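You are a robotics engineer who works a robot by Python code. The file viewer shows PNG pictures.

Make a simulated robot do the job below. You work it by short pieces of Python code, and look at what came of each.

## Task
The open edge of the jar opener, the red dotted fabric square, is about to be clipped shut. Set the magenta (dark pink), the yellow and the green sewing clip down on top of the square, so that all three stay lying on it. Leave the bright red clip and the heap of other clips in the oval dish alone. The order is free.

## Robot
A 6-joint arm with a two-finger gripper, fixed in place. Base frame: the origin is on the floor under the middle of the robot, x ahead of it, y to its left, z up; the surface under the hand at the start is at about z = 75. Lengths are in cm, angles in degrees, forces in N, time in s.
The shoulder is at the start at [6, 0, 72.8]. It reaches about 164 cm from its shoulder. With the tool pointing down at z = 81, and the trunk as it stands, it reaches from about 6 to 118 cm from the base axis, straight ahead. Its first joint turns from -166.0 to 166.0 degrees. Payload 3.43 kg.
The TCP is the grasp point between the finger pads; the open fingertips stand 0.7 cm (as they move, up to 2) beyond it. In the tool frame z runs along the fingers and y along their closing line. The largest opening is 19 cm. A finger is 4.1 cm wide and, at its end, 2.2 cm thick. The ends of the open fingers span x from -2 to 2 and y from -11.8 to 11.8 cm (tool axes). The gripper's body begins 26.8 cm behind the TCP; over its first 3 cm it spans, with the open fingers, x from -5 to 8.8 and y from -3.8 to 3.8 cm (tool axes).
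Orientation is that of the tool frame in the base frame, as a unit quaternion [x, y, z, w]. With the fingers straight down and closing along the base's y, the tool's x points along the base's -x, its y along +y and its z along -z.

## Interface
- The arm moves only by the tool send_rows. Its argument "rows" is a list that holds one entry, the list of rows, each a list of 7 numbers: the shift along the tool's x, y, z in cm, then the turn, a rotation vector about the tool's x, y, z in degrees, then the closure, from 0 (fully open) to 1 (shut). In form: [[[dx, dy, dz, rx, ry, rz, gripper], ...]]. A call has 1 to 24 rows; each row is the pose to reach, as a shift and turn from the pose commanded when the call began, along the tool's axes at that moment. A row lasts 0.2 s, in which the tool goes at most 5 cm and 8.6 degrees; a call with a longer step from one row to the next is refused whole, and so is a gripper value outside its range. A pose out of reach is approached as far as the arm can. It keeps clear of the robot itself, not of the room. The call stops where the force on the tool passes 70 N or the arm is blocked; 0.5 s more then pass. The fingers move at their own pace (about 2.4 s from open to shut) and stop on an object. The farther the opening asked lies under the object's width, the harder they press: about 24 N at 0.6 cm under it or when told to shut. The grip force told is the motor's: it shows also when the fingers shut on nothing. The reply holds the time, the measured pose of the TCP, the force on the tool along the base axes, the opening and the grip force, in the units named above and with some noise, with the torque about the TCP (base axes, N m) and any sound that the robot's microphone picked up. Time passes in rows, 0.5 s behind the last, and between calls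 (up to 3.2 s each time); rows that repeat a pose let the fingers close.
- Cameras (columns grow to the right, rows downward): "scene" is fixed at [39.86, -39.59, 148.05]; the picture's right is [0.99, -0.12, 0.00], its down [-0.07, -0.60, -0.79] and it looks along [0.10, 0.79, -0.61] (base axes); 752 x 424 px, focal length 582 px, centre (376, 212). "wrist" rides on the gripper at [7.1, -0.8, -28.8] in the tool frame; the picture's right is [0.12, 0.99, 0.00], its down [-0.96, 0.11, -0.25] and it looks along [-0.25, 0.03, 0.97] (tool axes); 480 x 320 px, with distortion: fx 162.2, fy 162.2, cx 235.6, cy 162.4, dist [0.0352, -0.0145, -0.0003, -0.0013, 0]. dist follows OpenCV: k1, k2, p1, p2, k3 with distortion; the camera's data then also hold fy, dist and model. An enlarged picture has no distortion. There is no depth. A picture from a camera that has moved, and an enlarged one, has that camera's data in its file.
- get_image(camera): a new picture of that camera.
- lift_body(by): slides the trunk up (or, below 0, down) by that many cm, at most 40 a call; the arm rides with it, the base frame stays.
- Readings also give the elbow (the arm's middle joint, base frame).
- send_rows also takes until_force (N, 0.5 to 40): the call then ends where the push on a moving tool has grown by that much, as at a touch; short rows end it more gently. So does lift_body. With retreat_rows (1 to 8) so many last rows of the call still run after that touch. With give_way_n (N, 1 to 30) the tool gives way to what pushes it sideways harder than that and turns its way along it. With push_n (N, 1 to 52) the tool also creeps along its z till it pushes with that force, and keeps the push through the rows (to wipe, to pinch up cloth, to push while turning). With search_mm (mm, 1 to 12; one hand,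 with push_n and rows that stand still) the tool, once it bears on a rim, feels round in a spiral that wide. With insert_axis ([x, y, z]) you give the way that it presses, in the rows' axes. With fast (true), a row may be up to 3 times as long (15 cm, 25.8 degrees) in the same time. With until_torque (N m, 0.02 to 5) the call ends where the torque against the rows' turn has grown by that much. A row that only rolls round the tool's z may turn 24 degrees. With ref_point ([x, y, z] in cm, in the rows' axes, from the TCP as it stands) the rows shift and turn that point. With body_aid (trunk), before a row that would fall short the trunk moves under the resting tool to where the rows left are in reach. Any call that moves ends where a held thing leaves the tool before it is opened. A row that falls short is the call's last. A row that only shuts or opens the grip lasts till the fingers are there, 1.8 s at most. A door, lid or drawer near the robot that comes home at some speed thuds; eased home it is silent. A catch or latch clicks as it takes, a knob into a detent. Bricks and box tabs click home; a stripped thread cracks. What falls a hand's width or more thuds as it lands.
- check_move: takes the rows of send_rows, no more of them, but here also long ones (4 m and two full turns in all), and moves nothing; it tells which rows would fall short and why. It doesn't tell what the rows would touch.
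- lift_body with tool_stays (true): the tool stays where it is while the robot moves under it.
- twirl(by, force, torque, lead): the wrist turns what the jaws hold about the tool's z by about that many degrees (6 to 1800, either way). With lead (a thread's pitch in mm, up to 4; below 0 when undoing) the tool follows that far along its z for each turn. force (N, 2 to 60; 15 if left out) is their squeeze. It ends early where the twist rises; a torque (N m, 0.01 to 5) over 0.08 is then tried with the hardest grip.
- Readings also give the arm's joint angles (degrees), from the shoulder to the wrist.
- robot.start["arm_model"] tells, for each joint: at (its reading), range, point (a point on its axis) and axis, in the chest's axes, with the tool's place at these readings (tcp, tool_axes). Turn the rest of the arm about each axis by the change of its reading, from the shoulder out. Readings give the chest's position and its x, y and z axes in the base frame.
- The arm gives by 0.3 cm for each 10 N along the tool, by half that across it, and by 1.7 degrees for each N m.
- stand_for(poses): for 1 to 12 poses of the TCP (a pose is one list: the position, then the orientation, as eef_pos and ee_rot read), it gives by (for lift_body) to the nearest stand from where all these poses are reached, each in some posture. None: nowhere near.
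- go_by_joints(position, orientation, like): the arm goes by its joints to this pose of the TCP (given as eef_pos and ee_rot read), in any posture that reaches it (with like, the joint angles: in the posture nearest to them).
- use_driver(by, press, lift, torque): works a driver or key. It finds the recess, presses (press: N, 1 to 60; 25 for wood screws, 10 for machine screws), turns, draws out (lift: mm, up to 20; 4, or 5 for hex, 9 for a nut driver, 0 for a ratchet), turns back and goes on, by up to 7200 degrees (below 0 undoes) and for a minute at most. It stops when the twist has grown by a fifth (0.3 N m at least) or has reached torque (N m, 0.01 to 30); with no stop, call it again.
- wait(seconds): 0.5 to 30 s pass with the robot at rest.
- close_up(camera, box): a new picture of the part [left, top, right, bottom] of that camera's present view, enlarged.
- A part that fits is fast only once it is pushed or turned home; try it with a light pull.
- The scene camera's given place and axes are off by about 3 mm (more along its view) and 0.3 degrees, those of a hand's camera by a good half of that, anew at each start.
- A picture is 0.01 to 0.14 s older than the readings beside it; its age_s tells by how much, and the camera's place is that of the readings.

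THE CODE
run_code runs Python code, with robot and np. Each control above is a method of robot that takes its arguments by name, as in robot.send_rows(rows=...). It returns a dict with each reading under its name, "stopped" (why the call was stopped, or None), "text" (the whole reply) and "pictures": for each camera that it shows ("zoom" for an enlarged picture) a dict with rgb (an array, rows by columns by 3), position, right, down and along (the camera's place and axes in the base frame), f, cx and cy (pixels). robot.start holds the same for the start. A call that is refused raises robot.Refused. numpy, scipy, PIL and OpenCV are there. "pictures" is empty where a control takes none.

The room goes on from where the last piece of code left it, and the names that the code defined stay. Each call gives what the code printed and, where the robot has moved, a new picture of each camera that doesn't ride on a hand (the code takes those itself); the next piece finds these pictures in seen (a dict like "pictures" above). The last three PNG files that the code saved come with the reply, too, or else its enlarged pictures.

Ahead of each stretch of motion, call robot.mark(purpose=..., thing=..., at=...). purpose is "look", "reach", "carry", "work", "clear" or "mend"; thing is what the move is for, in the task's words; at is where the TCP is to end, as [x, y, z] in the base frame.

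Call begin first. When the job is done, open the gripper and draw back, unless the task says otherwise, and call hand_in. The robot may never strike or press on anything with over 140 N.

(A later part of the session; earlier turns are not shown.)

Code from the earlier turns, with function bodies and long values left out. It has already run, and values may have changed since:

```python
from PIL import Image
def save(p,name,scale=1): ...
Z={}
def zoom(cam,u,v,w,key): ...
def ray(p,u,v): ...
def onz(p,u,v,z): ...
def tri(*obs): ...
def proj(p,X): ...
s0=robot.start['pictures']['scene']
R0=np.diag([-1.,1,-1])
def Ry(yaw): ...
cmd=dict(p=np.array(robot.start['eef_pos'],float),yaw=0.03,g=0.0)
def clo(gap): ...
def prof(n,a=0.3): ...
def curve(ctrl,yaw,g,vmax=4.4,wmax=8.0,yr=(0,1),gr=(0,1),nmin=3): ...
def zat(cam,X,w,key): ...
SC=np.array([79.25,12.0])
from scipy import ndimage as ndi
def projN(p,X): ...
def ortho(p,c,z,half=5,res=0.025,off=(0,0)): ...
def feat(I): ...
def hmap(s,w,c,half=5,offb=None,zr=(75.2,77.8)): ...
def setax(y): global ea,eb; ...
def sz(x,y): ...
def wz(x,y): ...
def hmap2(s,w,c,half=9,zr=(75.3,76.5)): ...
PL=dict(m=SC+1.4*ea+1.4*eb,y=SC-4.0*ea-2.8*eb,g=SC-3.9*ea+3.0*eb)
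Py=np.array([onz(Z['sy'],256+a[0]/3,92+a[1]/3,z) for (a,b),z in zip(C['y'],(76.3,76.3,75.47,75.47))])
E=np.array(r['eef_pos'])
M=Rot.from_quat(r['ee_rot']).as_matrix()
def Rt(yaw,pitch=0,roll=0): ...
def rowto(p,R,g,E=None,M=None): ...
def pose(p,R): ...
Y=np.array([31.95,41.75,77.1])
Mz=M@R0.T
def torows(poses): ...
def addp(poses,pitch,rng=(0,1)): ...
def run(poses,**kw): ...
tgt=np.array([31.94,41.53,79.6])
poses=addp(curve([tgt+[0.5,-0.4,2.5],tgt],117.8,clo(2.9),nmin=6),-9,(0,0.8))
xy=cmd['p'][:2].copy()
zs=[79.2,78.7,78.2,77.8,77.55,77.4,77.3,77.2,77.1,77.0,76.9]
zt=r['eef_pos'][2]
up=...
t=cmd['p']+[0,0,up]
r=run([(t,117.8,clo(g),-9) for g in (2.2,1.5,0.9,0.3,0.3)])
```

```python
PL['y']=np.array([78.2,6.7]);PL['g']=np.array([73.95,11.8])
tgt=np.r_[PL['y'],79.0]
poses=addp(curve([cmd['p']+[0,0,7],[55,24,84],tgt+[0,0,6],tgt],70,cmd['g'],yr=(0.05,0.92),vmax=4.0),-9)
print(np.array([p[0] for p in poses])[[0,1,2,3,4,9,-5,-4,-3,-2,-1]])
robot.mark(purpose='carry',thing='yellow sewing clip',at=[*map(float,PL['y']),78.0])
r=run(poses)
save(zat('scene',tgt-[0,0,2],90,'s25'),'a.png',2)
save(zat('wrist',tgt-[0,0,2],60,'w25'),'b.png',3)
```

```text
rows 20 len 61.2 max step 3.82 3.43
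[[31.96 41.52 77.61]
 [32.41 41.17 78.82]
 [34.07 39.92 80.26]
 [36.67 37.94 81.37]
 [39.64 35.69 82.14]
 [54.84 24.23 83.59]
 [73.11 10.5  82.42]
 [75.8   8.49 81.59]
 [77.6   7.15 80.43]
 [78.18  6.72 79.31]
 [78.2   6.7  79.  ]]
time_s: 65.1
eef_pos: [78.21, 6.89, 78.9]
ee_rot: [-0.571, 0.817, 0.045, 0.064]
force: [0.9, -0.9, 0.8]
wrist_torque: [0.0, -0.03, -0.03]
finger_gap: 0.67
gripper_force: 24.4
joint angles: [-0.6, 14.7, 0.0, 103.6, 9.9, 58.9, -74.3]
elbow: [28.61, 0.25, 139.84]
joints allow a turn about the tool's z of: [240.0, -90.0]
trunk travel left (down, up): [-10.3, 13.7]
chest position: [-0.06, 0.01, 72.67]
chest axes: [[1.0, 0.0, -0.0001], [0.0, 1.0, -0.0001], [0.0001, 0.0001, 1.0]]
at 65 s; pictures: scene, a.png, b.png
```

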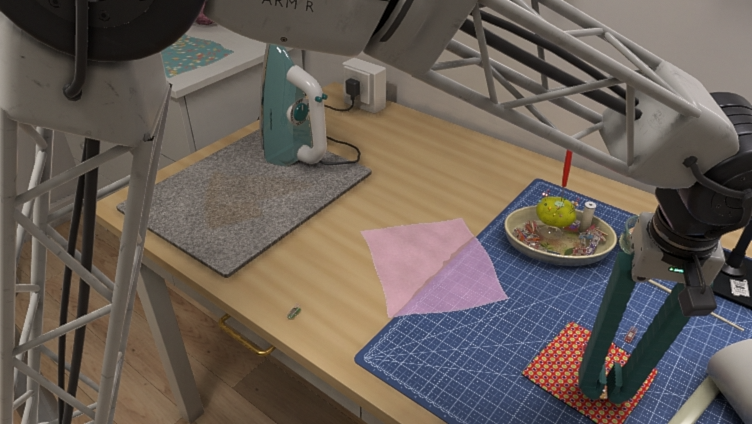

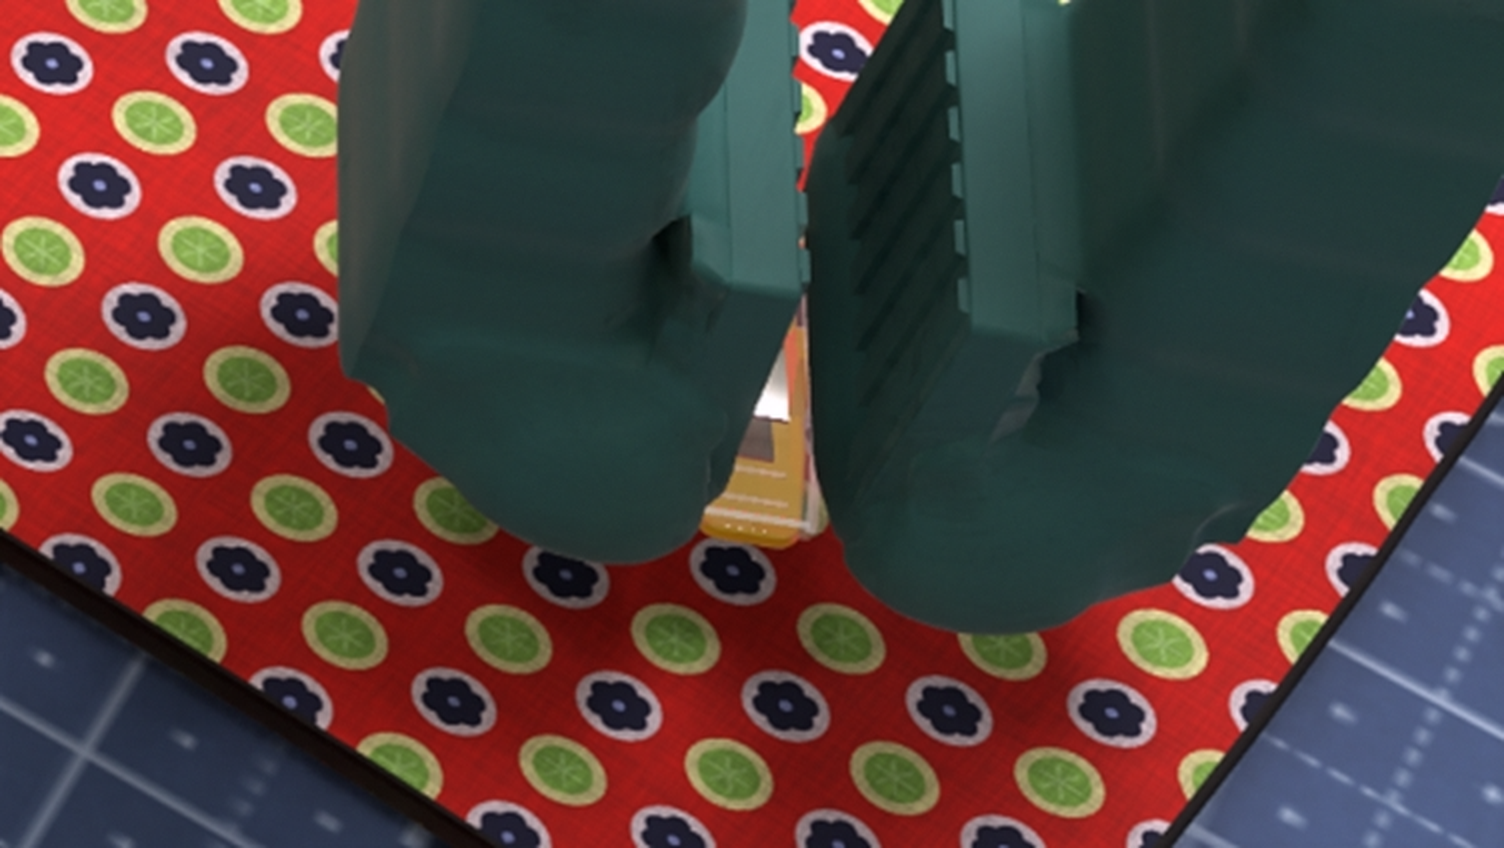

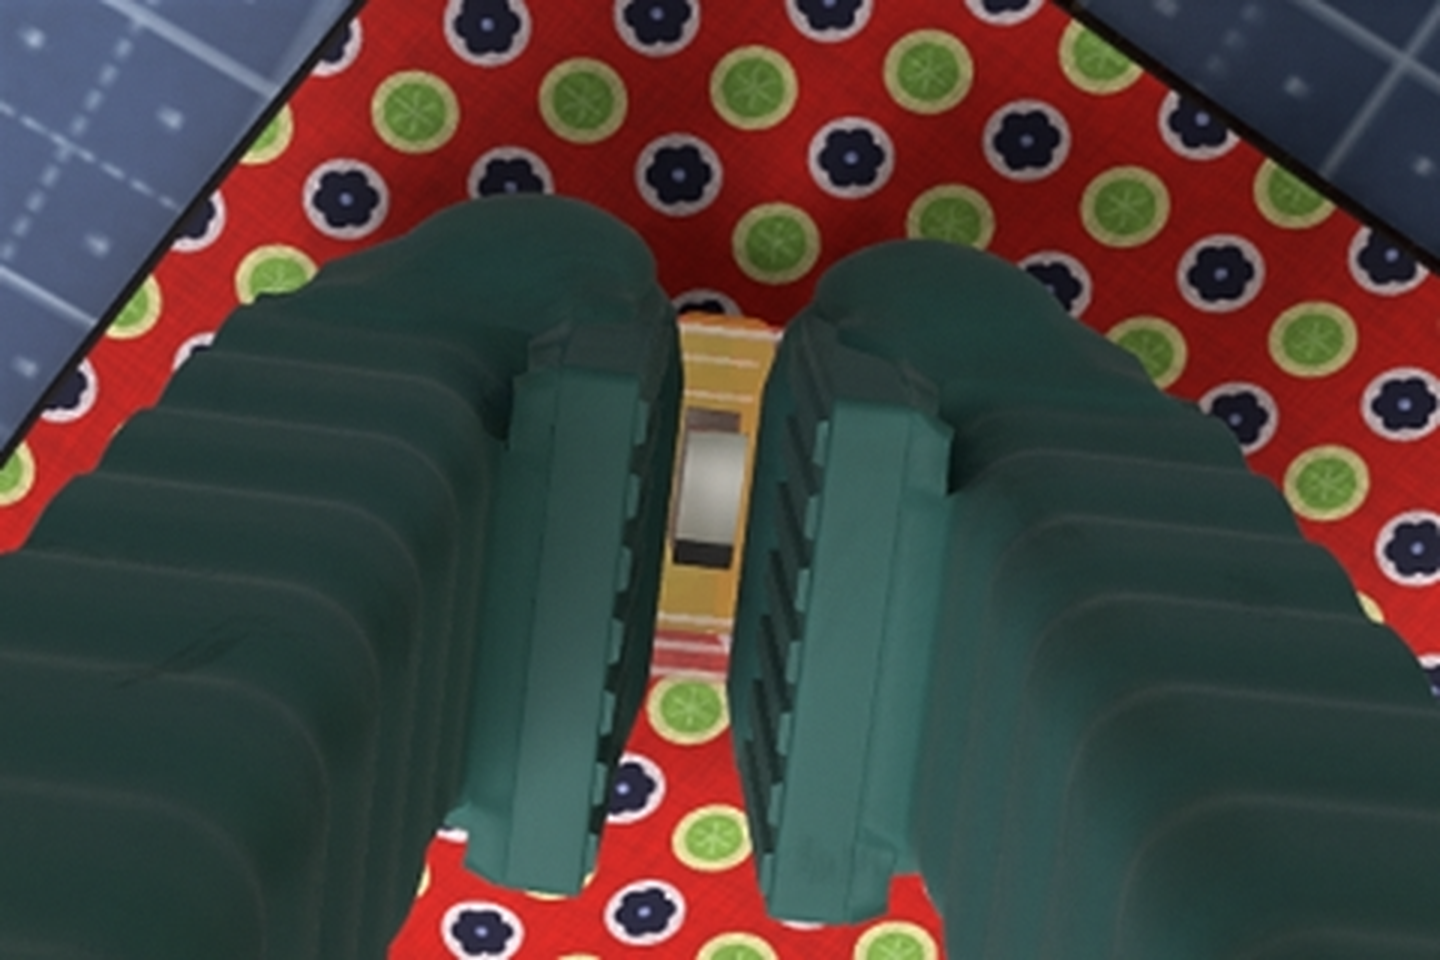

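```python
def sz(x,y): return (Z['s25'],x/2,y/2)
def wz(x,y): return (Z['w25'],x/3,y/3)
for n,a,b in [('rib1 +y end',(724,492),(757,365)),('rib2 +y end',(730,464),(754,401)),('leaf corner -y',(773,463),(688,407)),('spring -y',(789,421),(687,431)),('d',(786,706),(678,174)),('d',(618,706),(851,157)),('g',(676,639),(776,243)),('g',(729,773),(753,88)),('d',(1111,713),(345,199)),('d',(239,569),(1220,273))]:
    x,e=tri(sz(*a),wz(*b));print(n,x,e[0])
```

```text
rib1 +y end [77.61  5.85 77.2 ] 0.112
rib2 +y end [77.71  6.07 77.3 ] 0.08
leaf corner -y [78.22  6.14 77.08] 0.134
spring -y [78.2   6.11 77.69] 0.14
d [77.96  4.59 75.89] 0.144
d [76.57  4.79 75.83] 0.148
g [77.33  5.36 75.83] 0.142
g [77.2   4.03 75.89] 0.146
d [80.61  4.15 75.99] 0.139
d [73.86  6.42 75.87] 0.153
at 65 s; pictures: none, as the robot has not moved
```

```python
p0=cmd['p'].copy();g0=cmd['g']
poses=[(p0-[0,0,d],70,g0,-9) for d in (0.3,0.65,0.85,0.92)]
r=run(poses)
t=cmd['p'].copy()
robot.mark(purpose='clear',thing='yellow sewing clip',at=(t+[0,0,3]).tolist())
r=run([(t,70,clo(1.3),-9),(t,70,clo(2.2),-9),(t+[0,0,0.4],70,clo(2.9),-9),(t+[0,0,1.4],70,clo(2.9),-9),(t+[0,0,2.6],70,clo(2.9),-9)])
save(zat('wrist',np.r_[PL['y'],76],60,'w26'),'c.png',2)
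cmd['p']=np.array(r['eef_pos'])*0.6+cmd['p']*0.4
tgt=np.array([34.3,28.68,79.6])
poses=addp(curve([cmd['p']+[-3,1.5,4.5],tgt+[3,-1.5,7],tgt],48.4,clo(2.9),yr=(0.03,0.9)),0,(0.03,0.8))
robot.mark(purpose='reach',thing='green sewing clip',at=[34.3,28.68,77.1])
r=run(poses)
a=zat('scene',[34.3,28.7,77.5],110,'s27');b=zat('scene',np.r_[SC,76],200,'s27b')
Image.fromarray(np.vstack([a['rgb'],b['rgb']])).resize((1128,1272),Image.LANCZOS).save('a.png')
save(zat('wrist',[34.3,28.7,76.5],60,'w27'),'b.png',2)
```

```text
time_s: 66.2
eef_pos: [78.26, 6.86, 78.15]
ee_rot: [-0.571, 0.817, 0.045, 0.064]
force: [0.6, 0.0, -0.2]
wrist_torque: [0.01, 0.04, -0.01]
finger_gap: 0.67
gripper_force: 23.5
joint angles: [-0.6, 15.0, 0.0, 104.2, 10.0, 58.0, -74.4]
elbow: [28.95, -0.11, 139.53]
joints allow a turn about the tool's z of: [240.0, -90.0]
trunk travel left (down, up): [-10.3, 13.7]
chest position: [-0.06, -0.0, 72.67]
chest axes: [[1.0, 0.0, -0.0001], [0.0, 1.0, -0.0001], [0.0001, 0.0001, 1.0]]
time_s: 68.4
eef_pos: [78.2, 6.86, 80.59]
ee_rot: [-0.571, 0.817, 0.044, 0.065]
force: [-0.2, -0.4, 0.6]
wrist_torque: [-0.01, 0.03, -0.01]
finger_gap: 2.89
gripper_force: 0.0
joint angles: [-0.7, 14.1, 0.0, 102.3, 9.6, 60.6, -73.8]
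elbow: [27.93, 0.12, 139.9]
joints allow a turn about the tool's z of: [240.0, -90.0]
trunk travel left (down, up): [-10.3, 13.7]
chest position: [-0.06, -0.0, 72.66]
chest axes: [[1.0, 0.0, -0.0002], [0.0, 1.0, -0.0001], [0.0002, 0.0001, 1.0]]
rows 16 len 50.7 max step 4.23 2.07
time_s: 71.9
eef_pos: [34.26, 28.58, 79.59]
ee_rot: [-0.411, 0.912, -0.001, 0.0]
force: [-0.6, 0.3, 0.0]
wrist_torque: [0.0, 0.02, -0.02]
finger_gap: 2.89
gripper_force: 0.0
joint angles: [-45.5, -8.8, 0.0, 129.7, -0.1, 59.1, -3.1]
elbow: [1.94, -4.15, 143.32]
joints allow a turn about the tool's z of: [170.0, -170.0]
trunk travel left (down, up): [-10.3, 13.7]
chest position: [-0.06, 0.01, 72.67]
chest axes: [[1.0, 0.0, -0.0001], [0.0, 1.0, -0.0002], [0.0001, 0.0002, 1.0]]
at 72 s; pictures: scene, c.png, a.png, b.png
```

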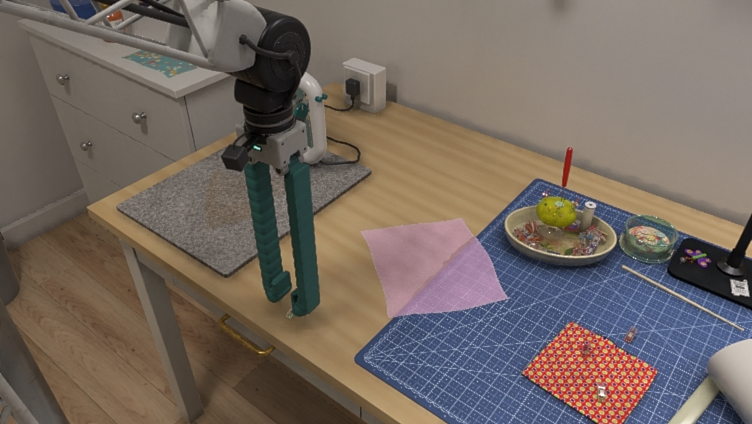

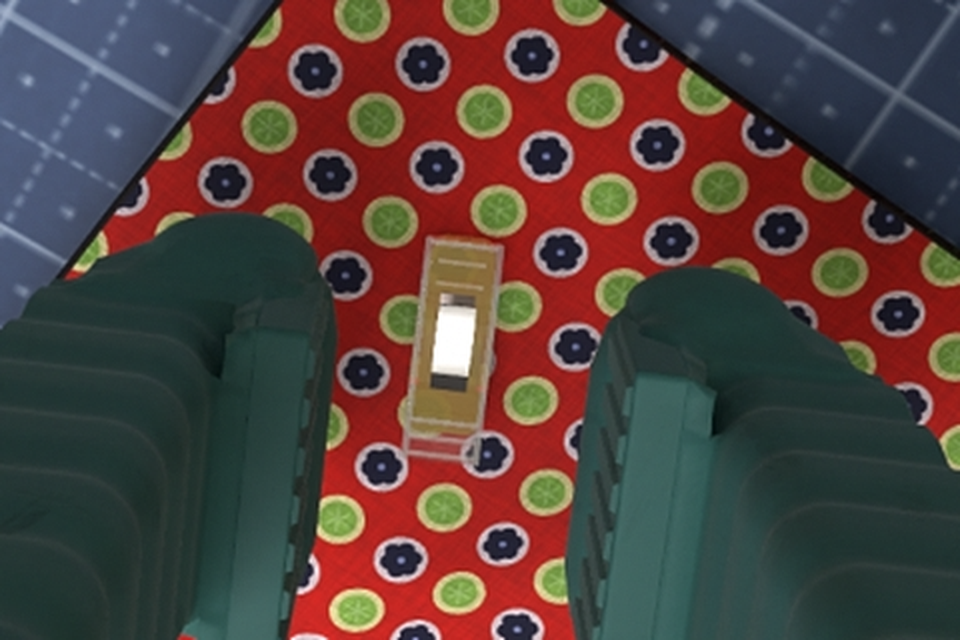

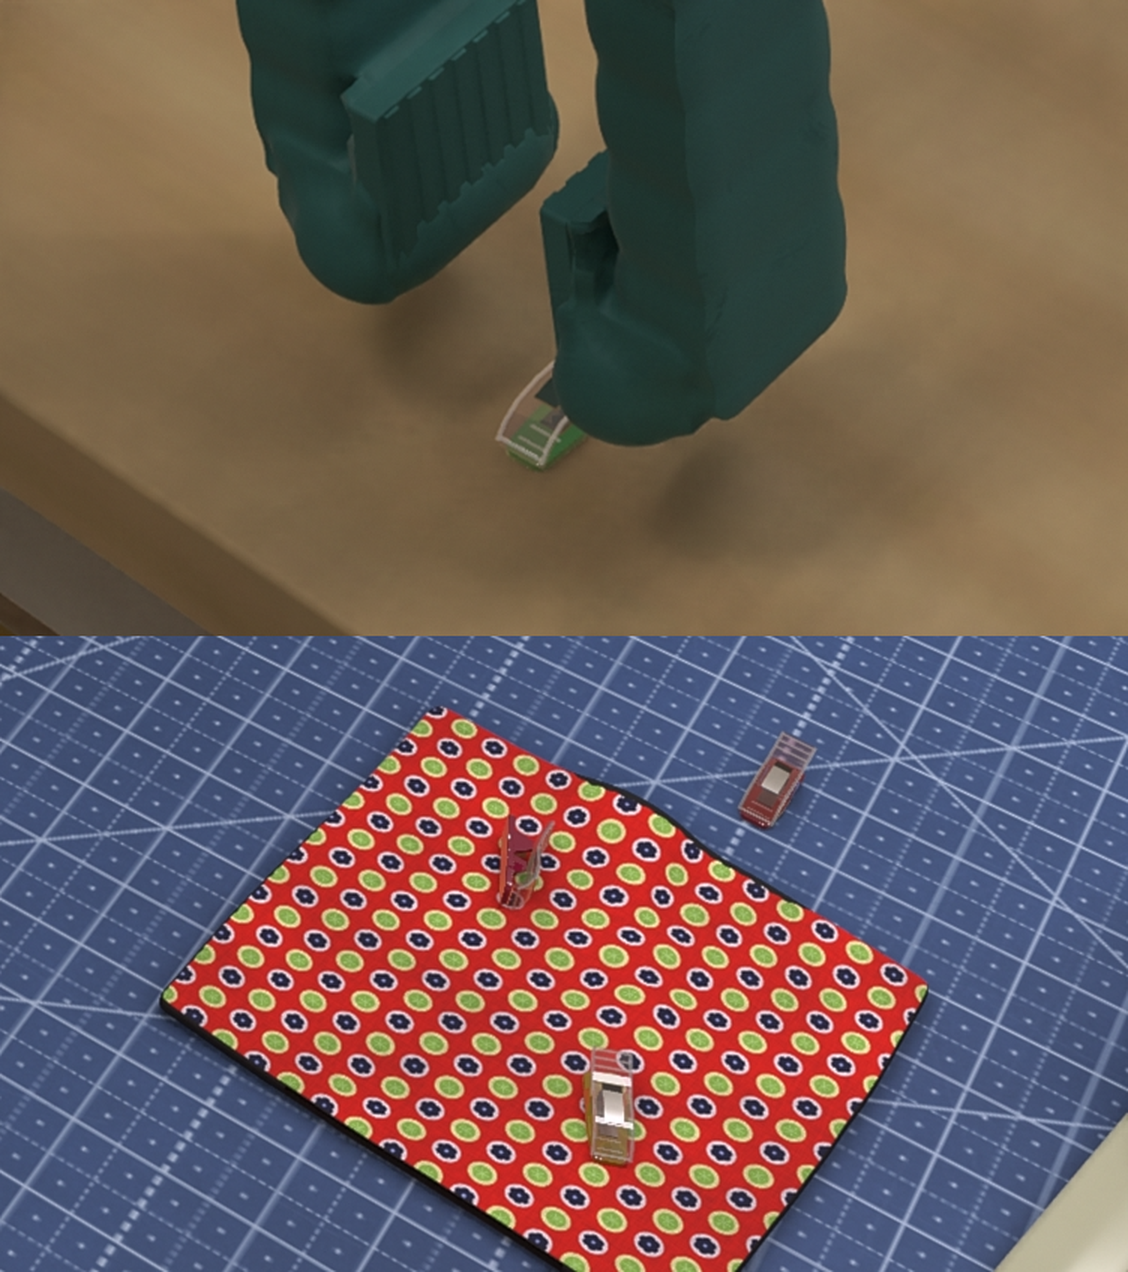

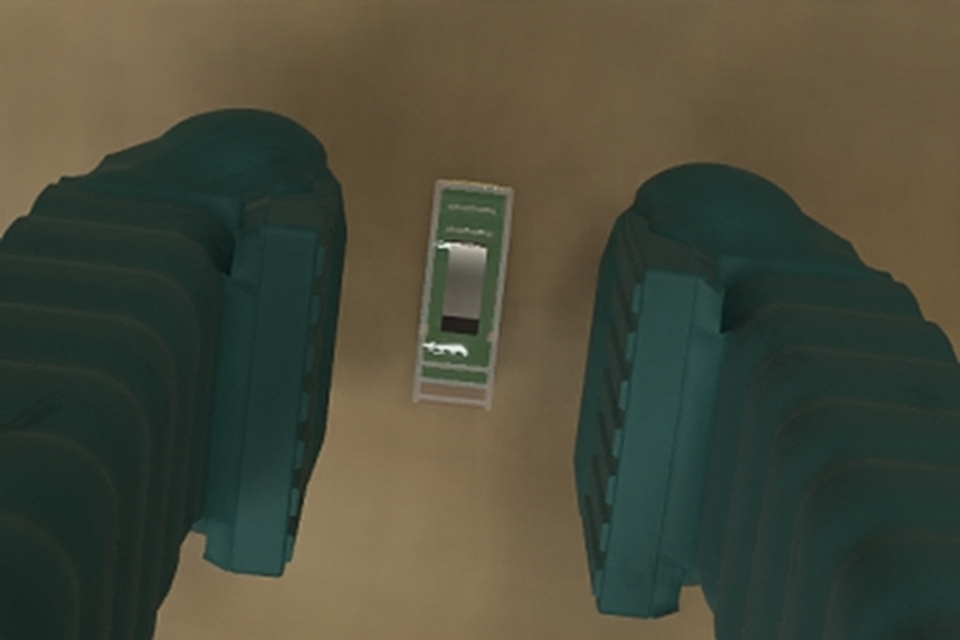

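```python
xy=cmd['p'][:2].copy();g0=cmd['g']
poses=[(np.r_[xy,z],48.4,g0,0) for z in (79.3,78.6,77.9,77.4,77.17)]+[(np.r_[xy,77.1],48.4,clo(g),0) for g in (2.6,2.1,1.5,0.9,0.3,0.3)]
r=run(poses);zgg=r['eef_pos'][2]
save(zat('wrist',[34.3,28.7,76],50,'w28'),'b.png',2)
```

```text
time_s: 75.3
eef_pos: [34.06, 28.66, 77.03]
ee_rot: [-0.413, 0.911, 0.001, -0.001]
force: [-0.8, 0.6, 0.7]
mean force: [0.19, -0.11, 0.03]
wrist_torque: [-0.02, -0.03, 0.02]
finger_gap: 0.93
gripper_force: 23.8
joint angles: [-45.3, -7.7, 0.0, 132.0, 0.2, 55.7, -3.4]
elbow: [2.54, -3.46, 143.56]
joints allow a turn about the tool's z of: [170.0, -170.0]
trunk travel left (down, up): [-10.3, 13.7]
chest position: [-0.07, 0.01, 72.67]
chest axes: [[1.0, 0.0, 0.0], [0.0, 1.0, -0.0001], [0.0, 0.0001, 1.0]]
at 75 s; pictures: scene, b.png
```

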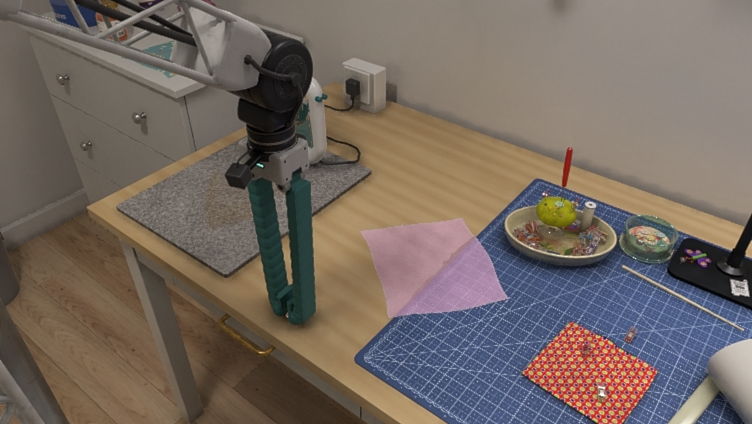

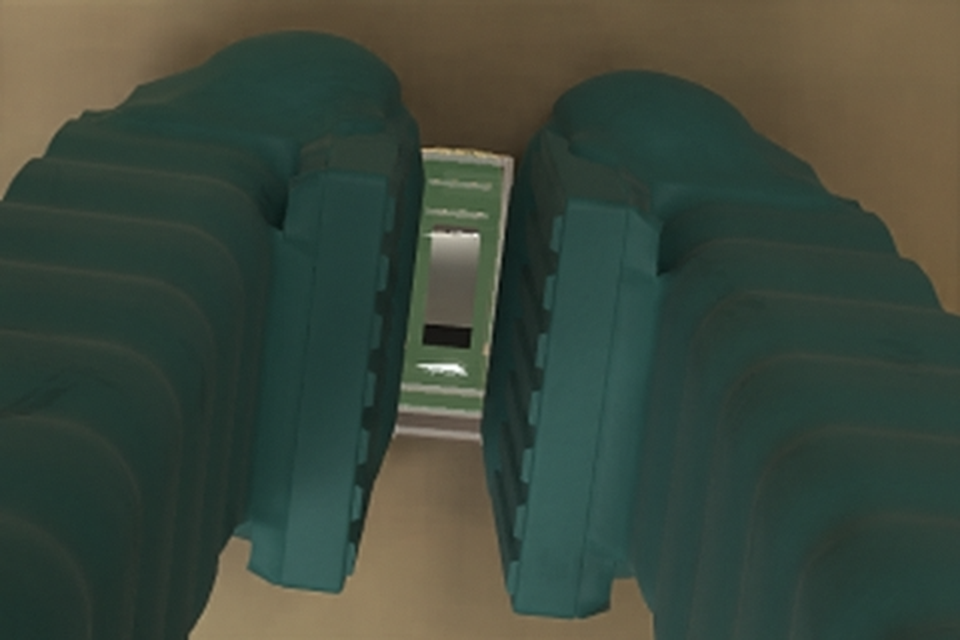

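```python
cmd['p']=np.array([34.15,28.67,77.06])
PL['g']=np.array([74.15,11.55])
tgt=np.r_[PL['g'],78.0]
poses=addp(curve([cmd['p']+[0,0,6],[54,20,83],tgt+[0,0,7],tgt],40,cmd['g'],yr=(0.05,0.92),vmax=4.0),0)
poses.append((np.r_[PL['g'],77.87],40,cmd['g'],0))
robot.mark(purpose='carry',thing='green sewing clip',at=[*map(float,PL['g']),77.87])
r=run(poses)
save(zat('scene',tgt-[0,0,1.5],120,'s29'),'a.png',2)
save(zat('wrist',tgt-[0,0,2],60,'w29'),'b.png',3)
```

```text
rows 16 len 47.2 max step 3.93 0.8
time_s: 79.2
eef_pos: [74.31, 11.8, 77.89]
ee_rot: [-0.344, 0.939, 0.0, 0.001]
force: [0.3, -0.5, -0.2]
wrist_torque: [-0.02, 0.01, -0.04]
finger_gap: 0.93
gripper_force: 24.2
joint angles: [-9.7, 14.3, 0.0, 104.7, 0.1, 60.9, -30.6]
elbow: [28.09, 3.71, 140.19]
joints allow a turn about the tool's z of: [200.0, -140.0]
trunk travel left (down, up): [-10.3, 13.7]
chest position: [-0.06, 0.01, 72.67]
chest axes: [[1.0, 0.0, -0.0001], [0.0, 1.0, -0.0001], [0.0001, 0.0001, 1.0]]
at 79 s; pictures: scene, a.png, b.png
```

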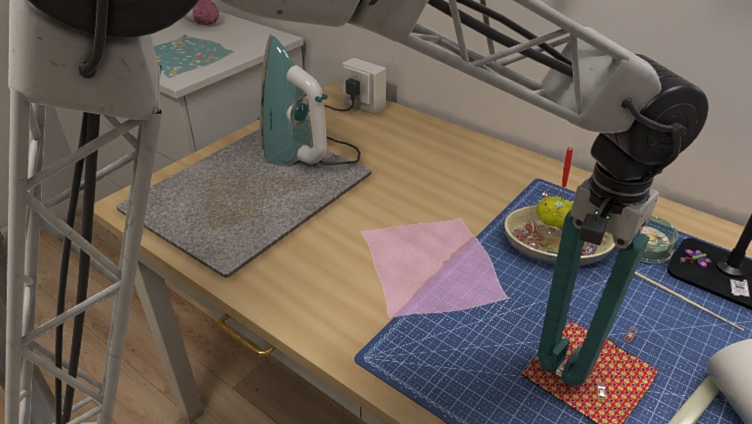

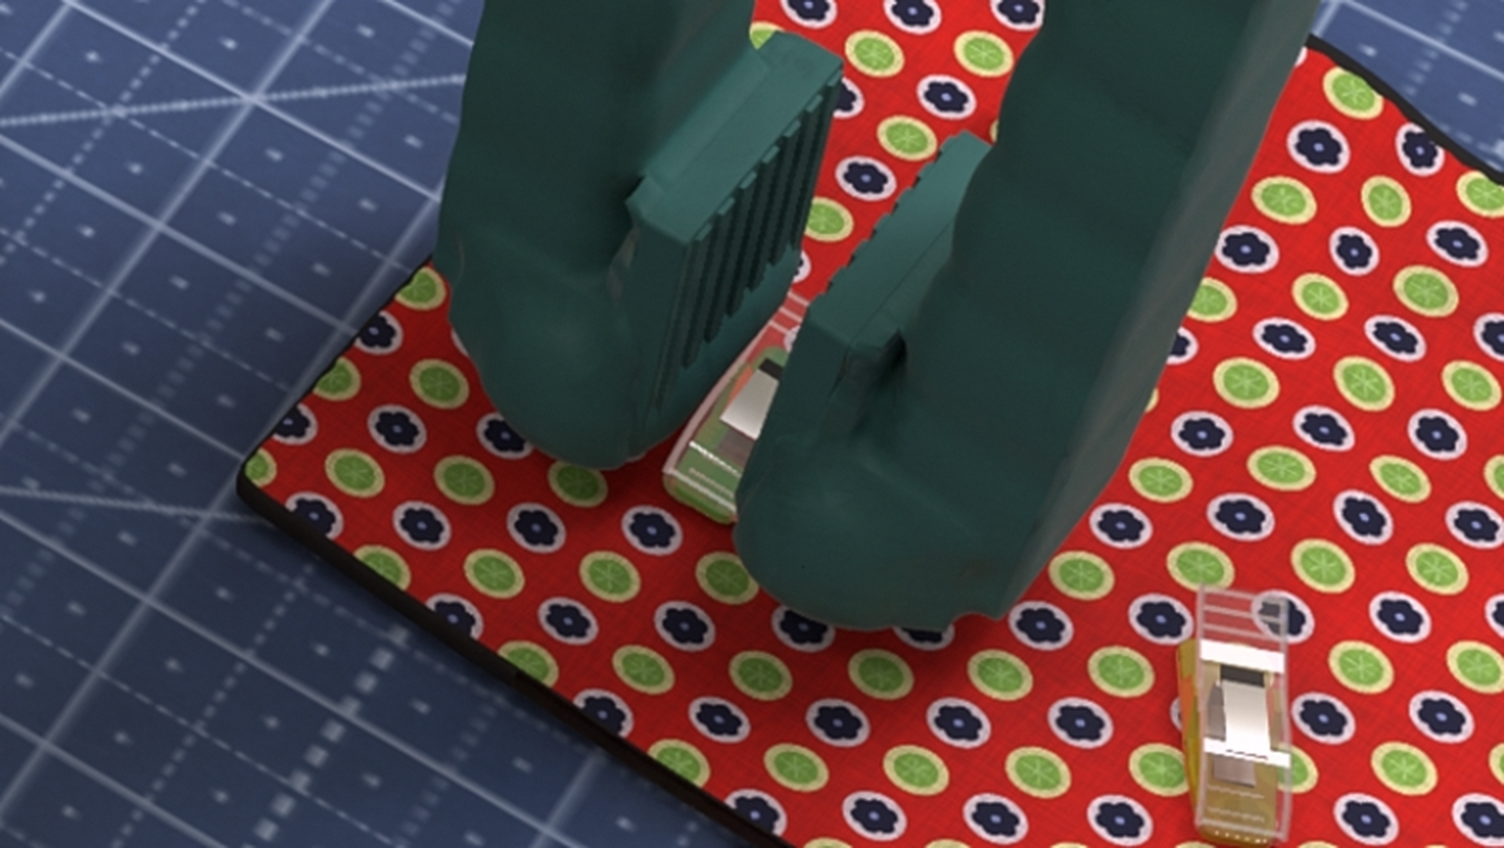

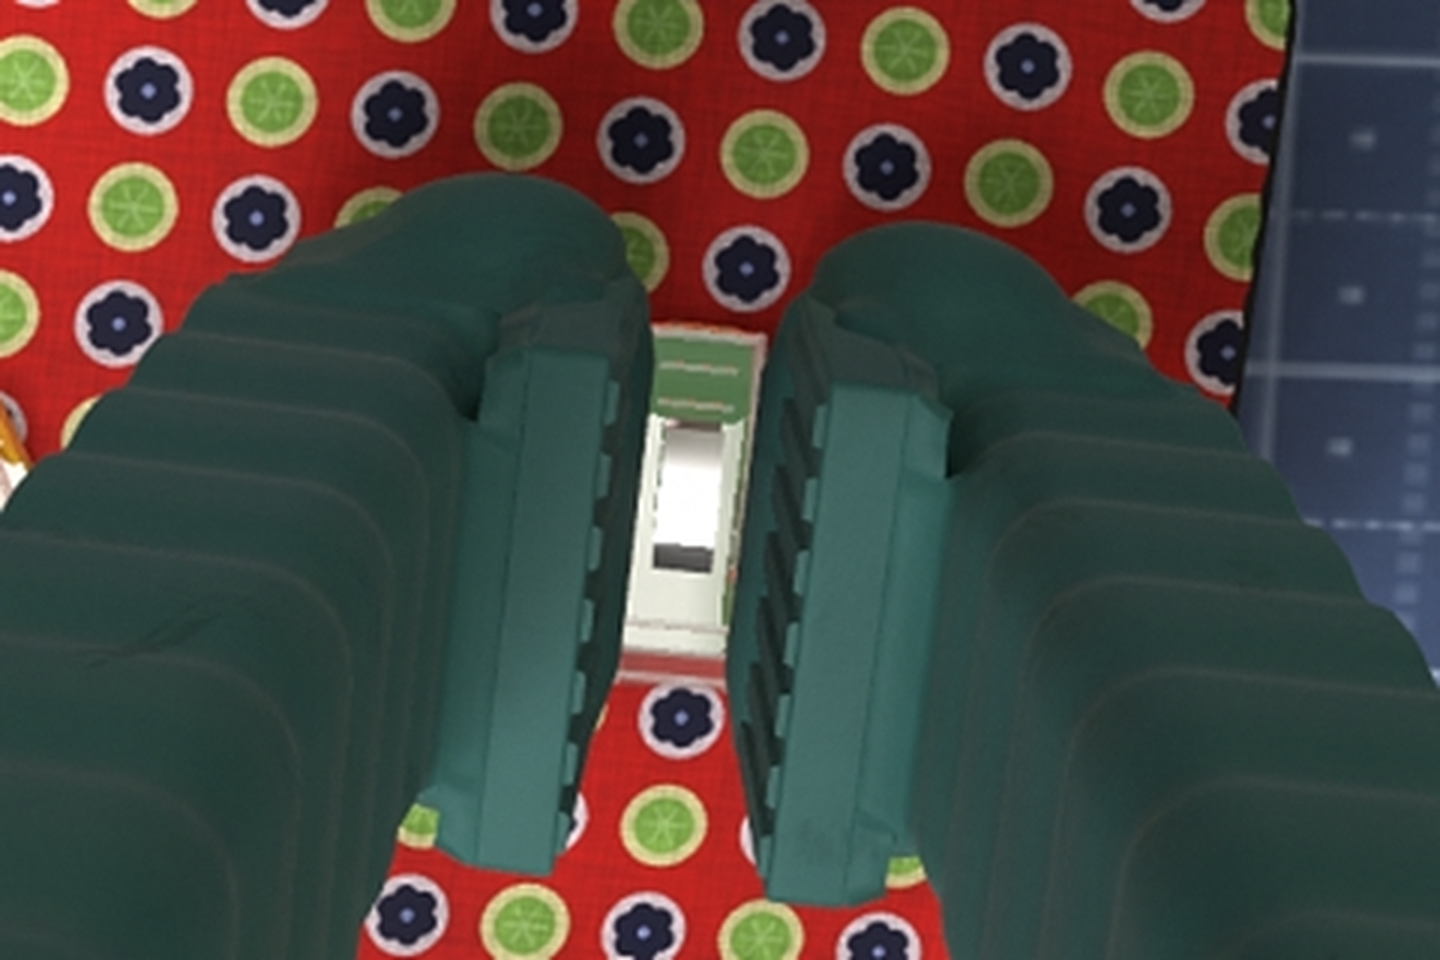

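```python
t=cmd['p']-[0,0,0.1];end=np.array([67.0,16.5,94.0])
robot.mark(purpose='clear',thing='green sewing clip',at=end.tolist())
poses=[(t,40,cmd['g'],0),(t,40,clo(1.4),0),(t,40,clo(2.3),0)]
keep=dict(cmd);cmd.update(p=t,g=clo(2.6))
up=addp(curve([t+[0,0,10],end],40,0.0,gr=(0.2,0.95),nmin=12),0)
cmd.update(keep)
r=run(poses+up)
save(zat('scene',np.r_[SC,76],200,'s30'),'a.png',2)
save(zat('wrist',[78.3,11.1,76],90,'w30'),'b.png',2.5)
s1_=robot.get_image(camera='scene')['pictures']['scene']
d=np.abs(ndi.gaussian_filter(s1_['rgb'].astype(float),(1,1,0))-ndi.gaussian_filter(s0['rgb'].astype(float),(1,1,0))).max(2)
Image.fromarray(np.clip(d*4,0,255).astype(np.uint8)).resize((1128,636)).save('c.png')
```

```text
rows 12 len 19.2 max step 2.4 0.0
time_s: 83.4
eef_pos: [67.16, 16.54, 94.07]
ee_rot: [-0.343, 0.939, -0.001, 0.0]
force: [-0.1, 0.2, 1.1]
wrist_torque: [-0.02, 0.07, 0.03]
finger_gap: 18.96
gripper_force: 0.0
joint angles: [-15.2, 6.2, 0.0, 97.0, -0.1, 76.9, -24.9]
elbow: [18.07, 3.18, 142.56]
joints allow a turn about the tool's z of: [190.0, -140.0]
trunk travel left (down, up): [-10.3, 13.7]
chest position: [-0.05, 0.01, 72.67]
chest axes: [[1.0, 0.0, -0.0003], [0.0, 1.0, -0.0002], [0.0003, 0.0002, 1.0]]
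at 83 s; pictures: scene, a.png, b.png, c.png
```

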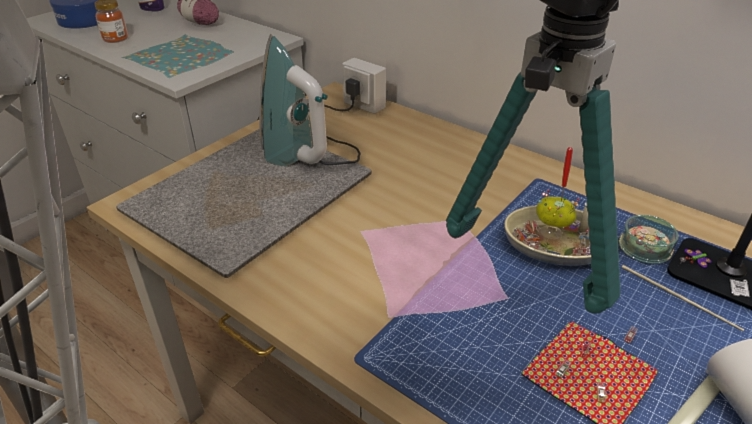

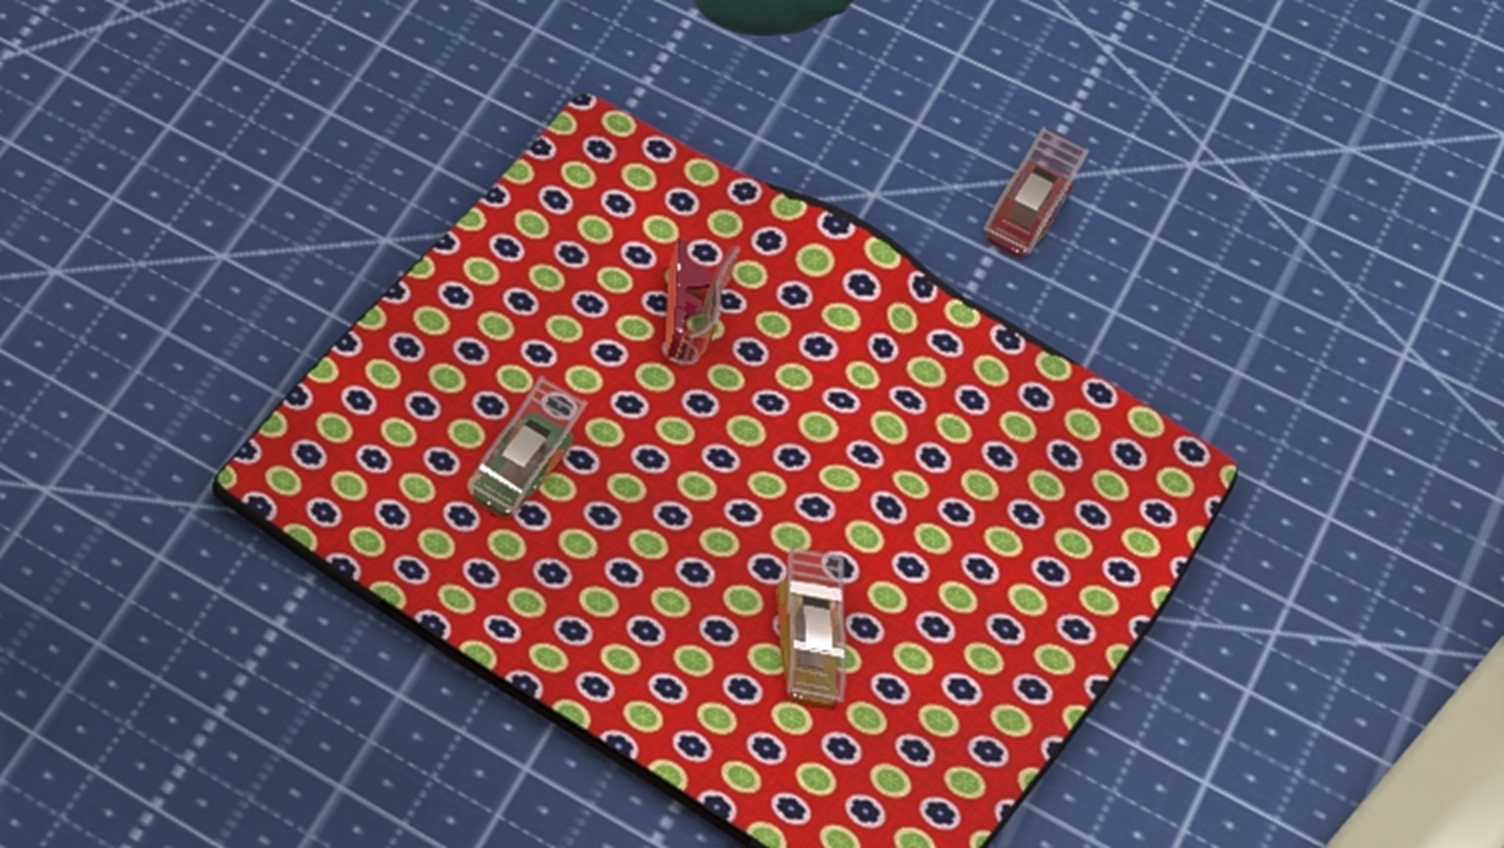

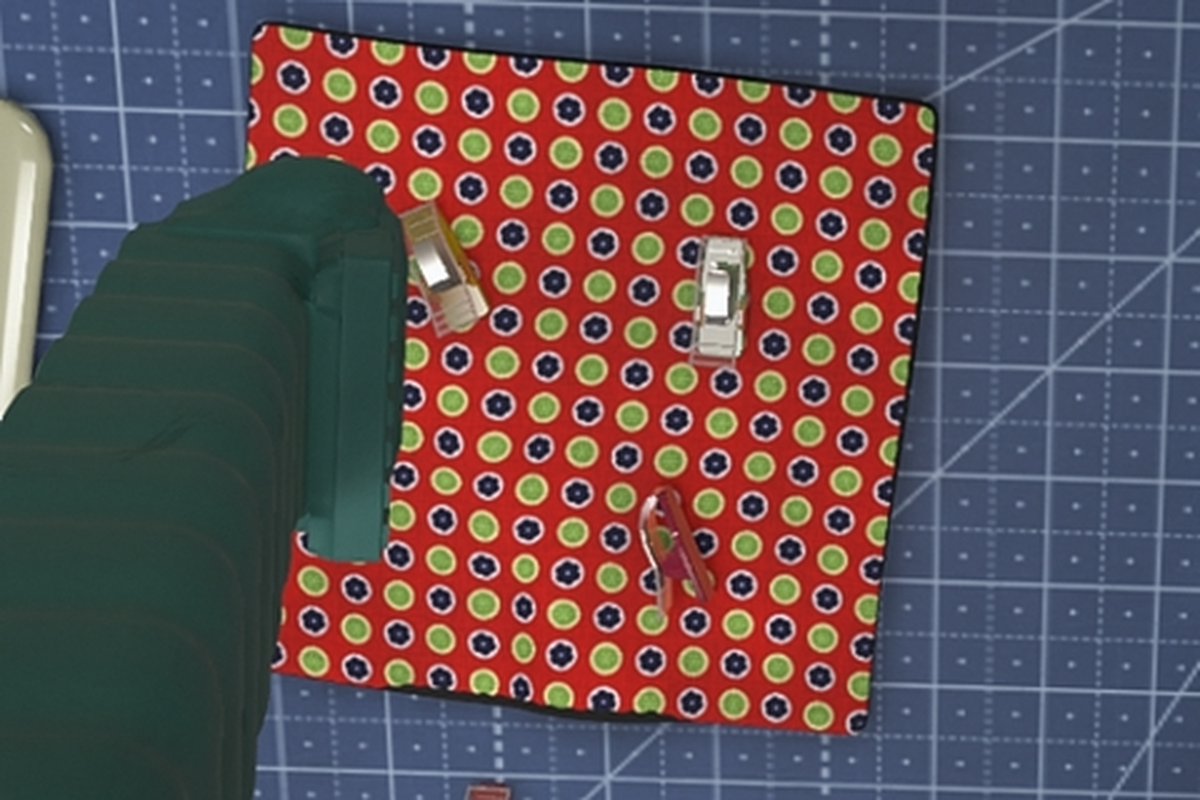

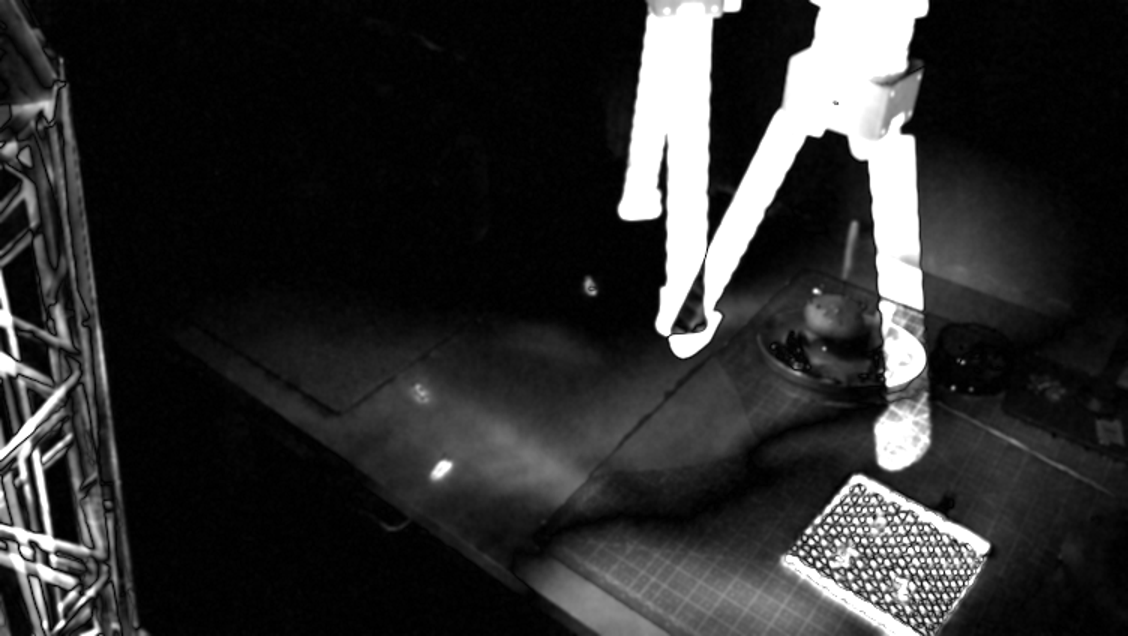

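Request:
hand_in()

```text
Handed in.
```

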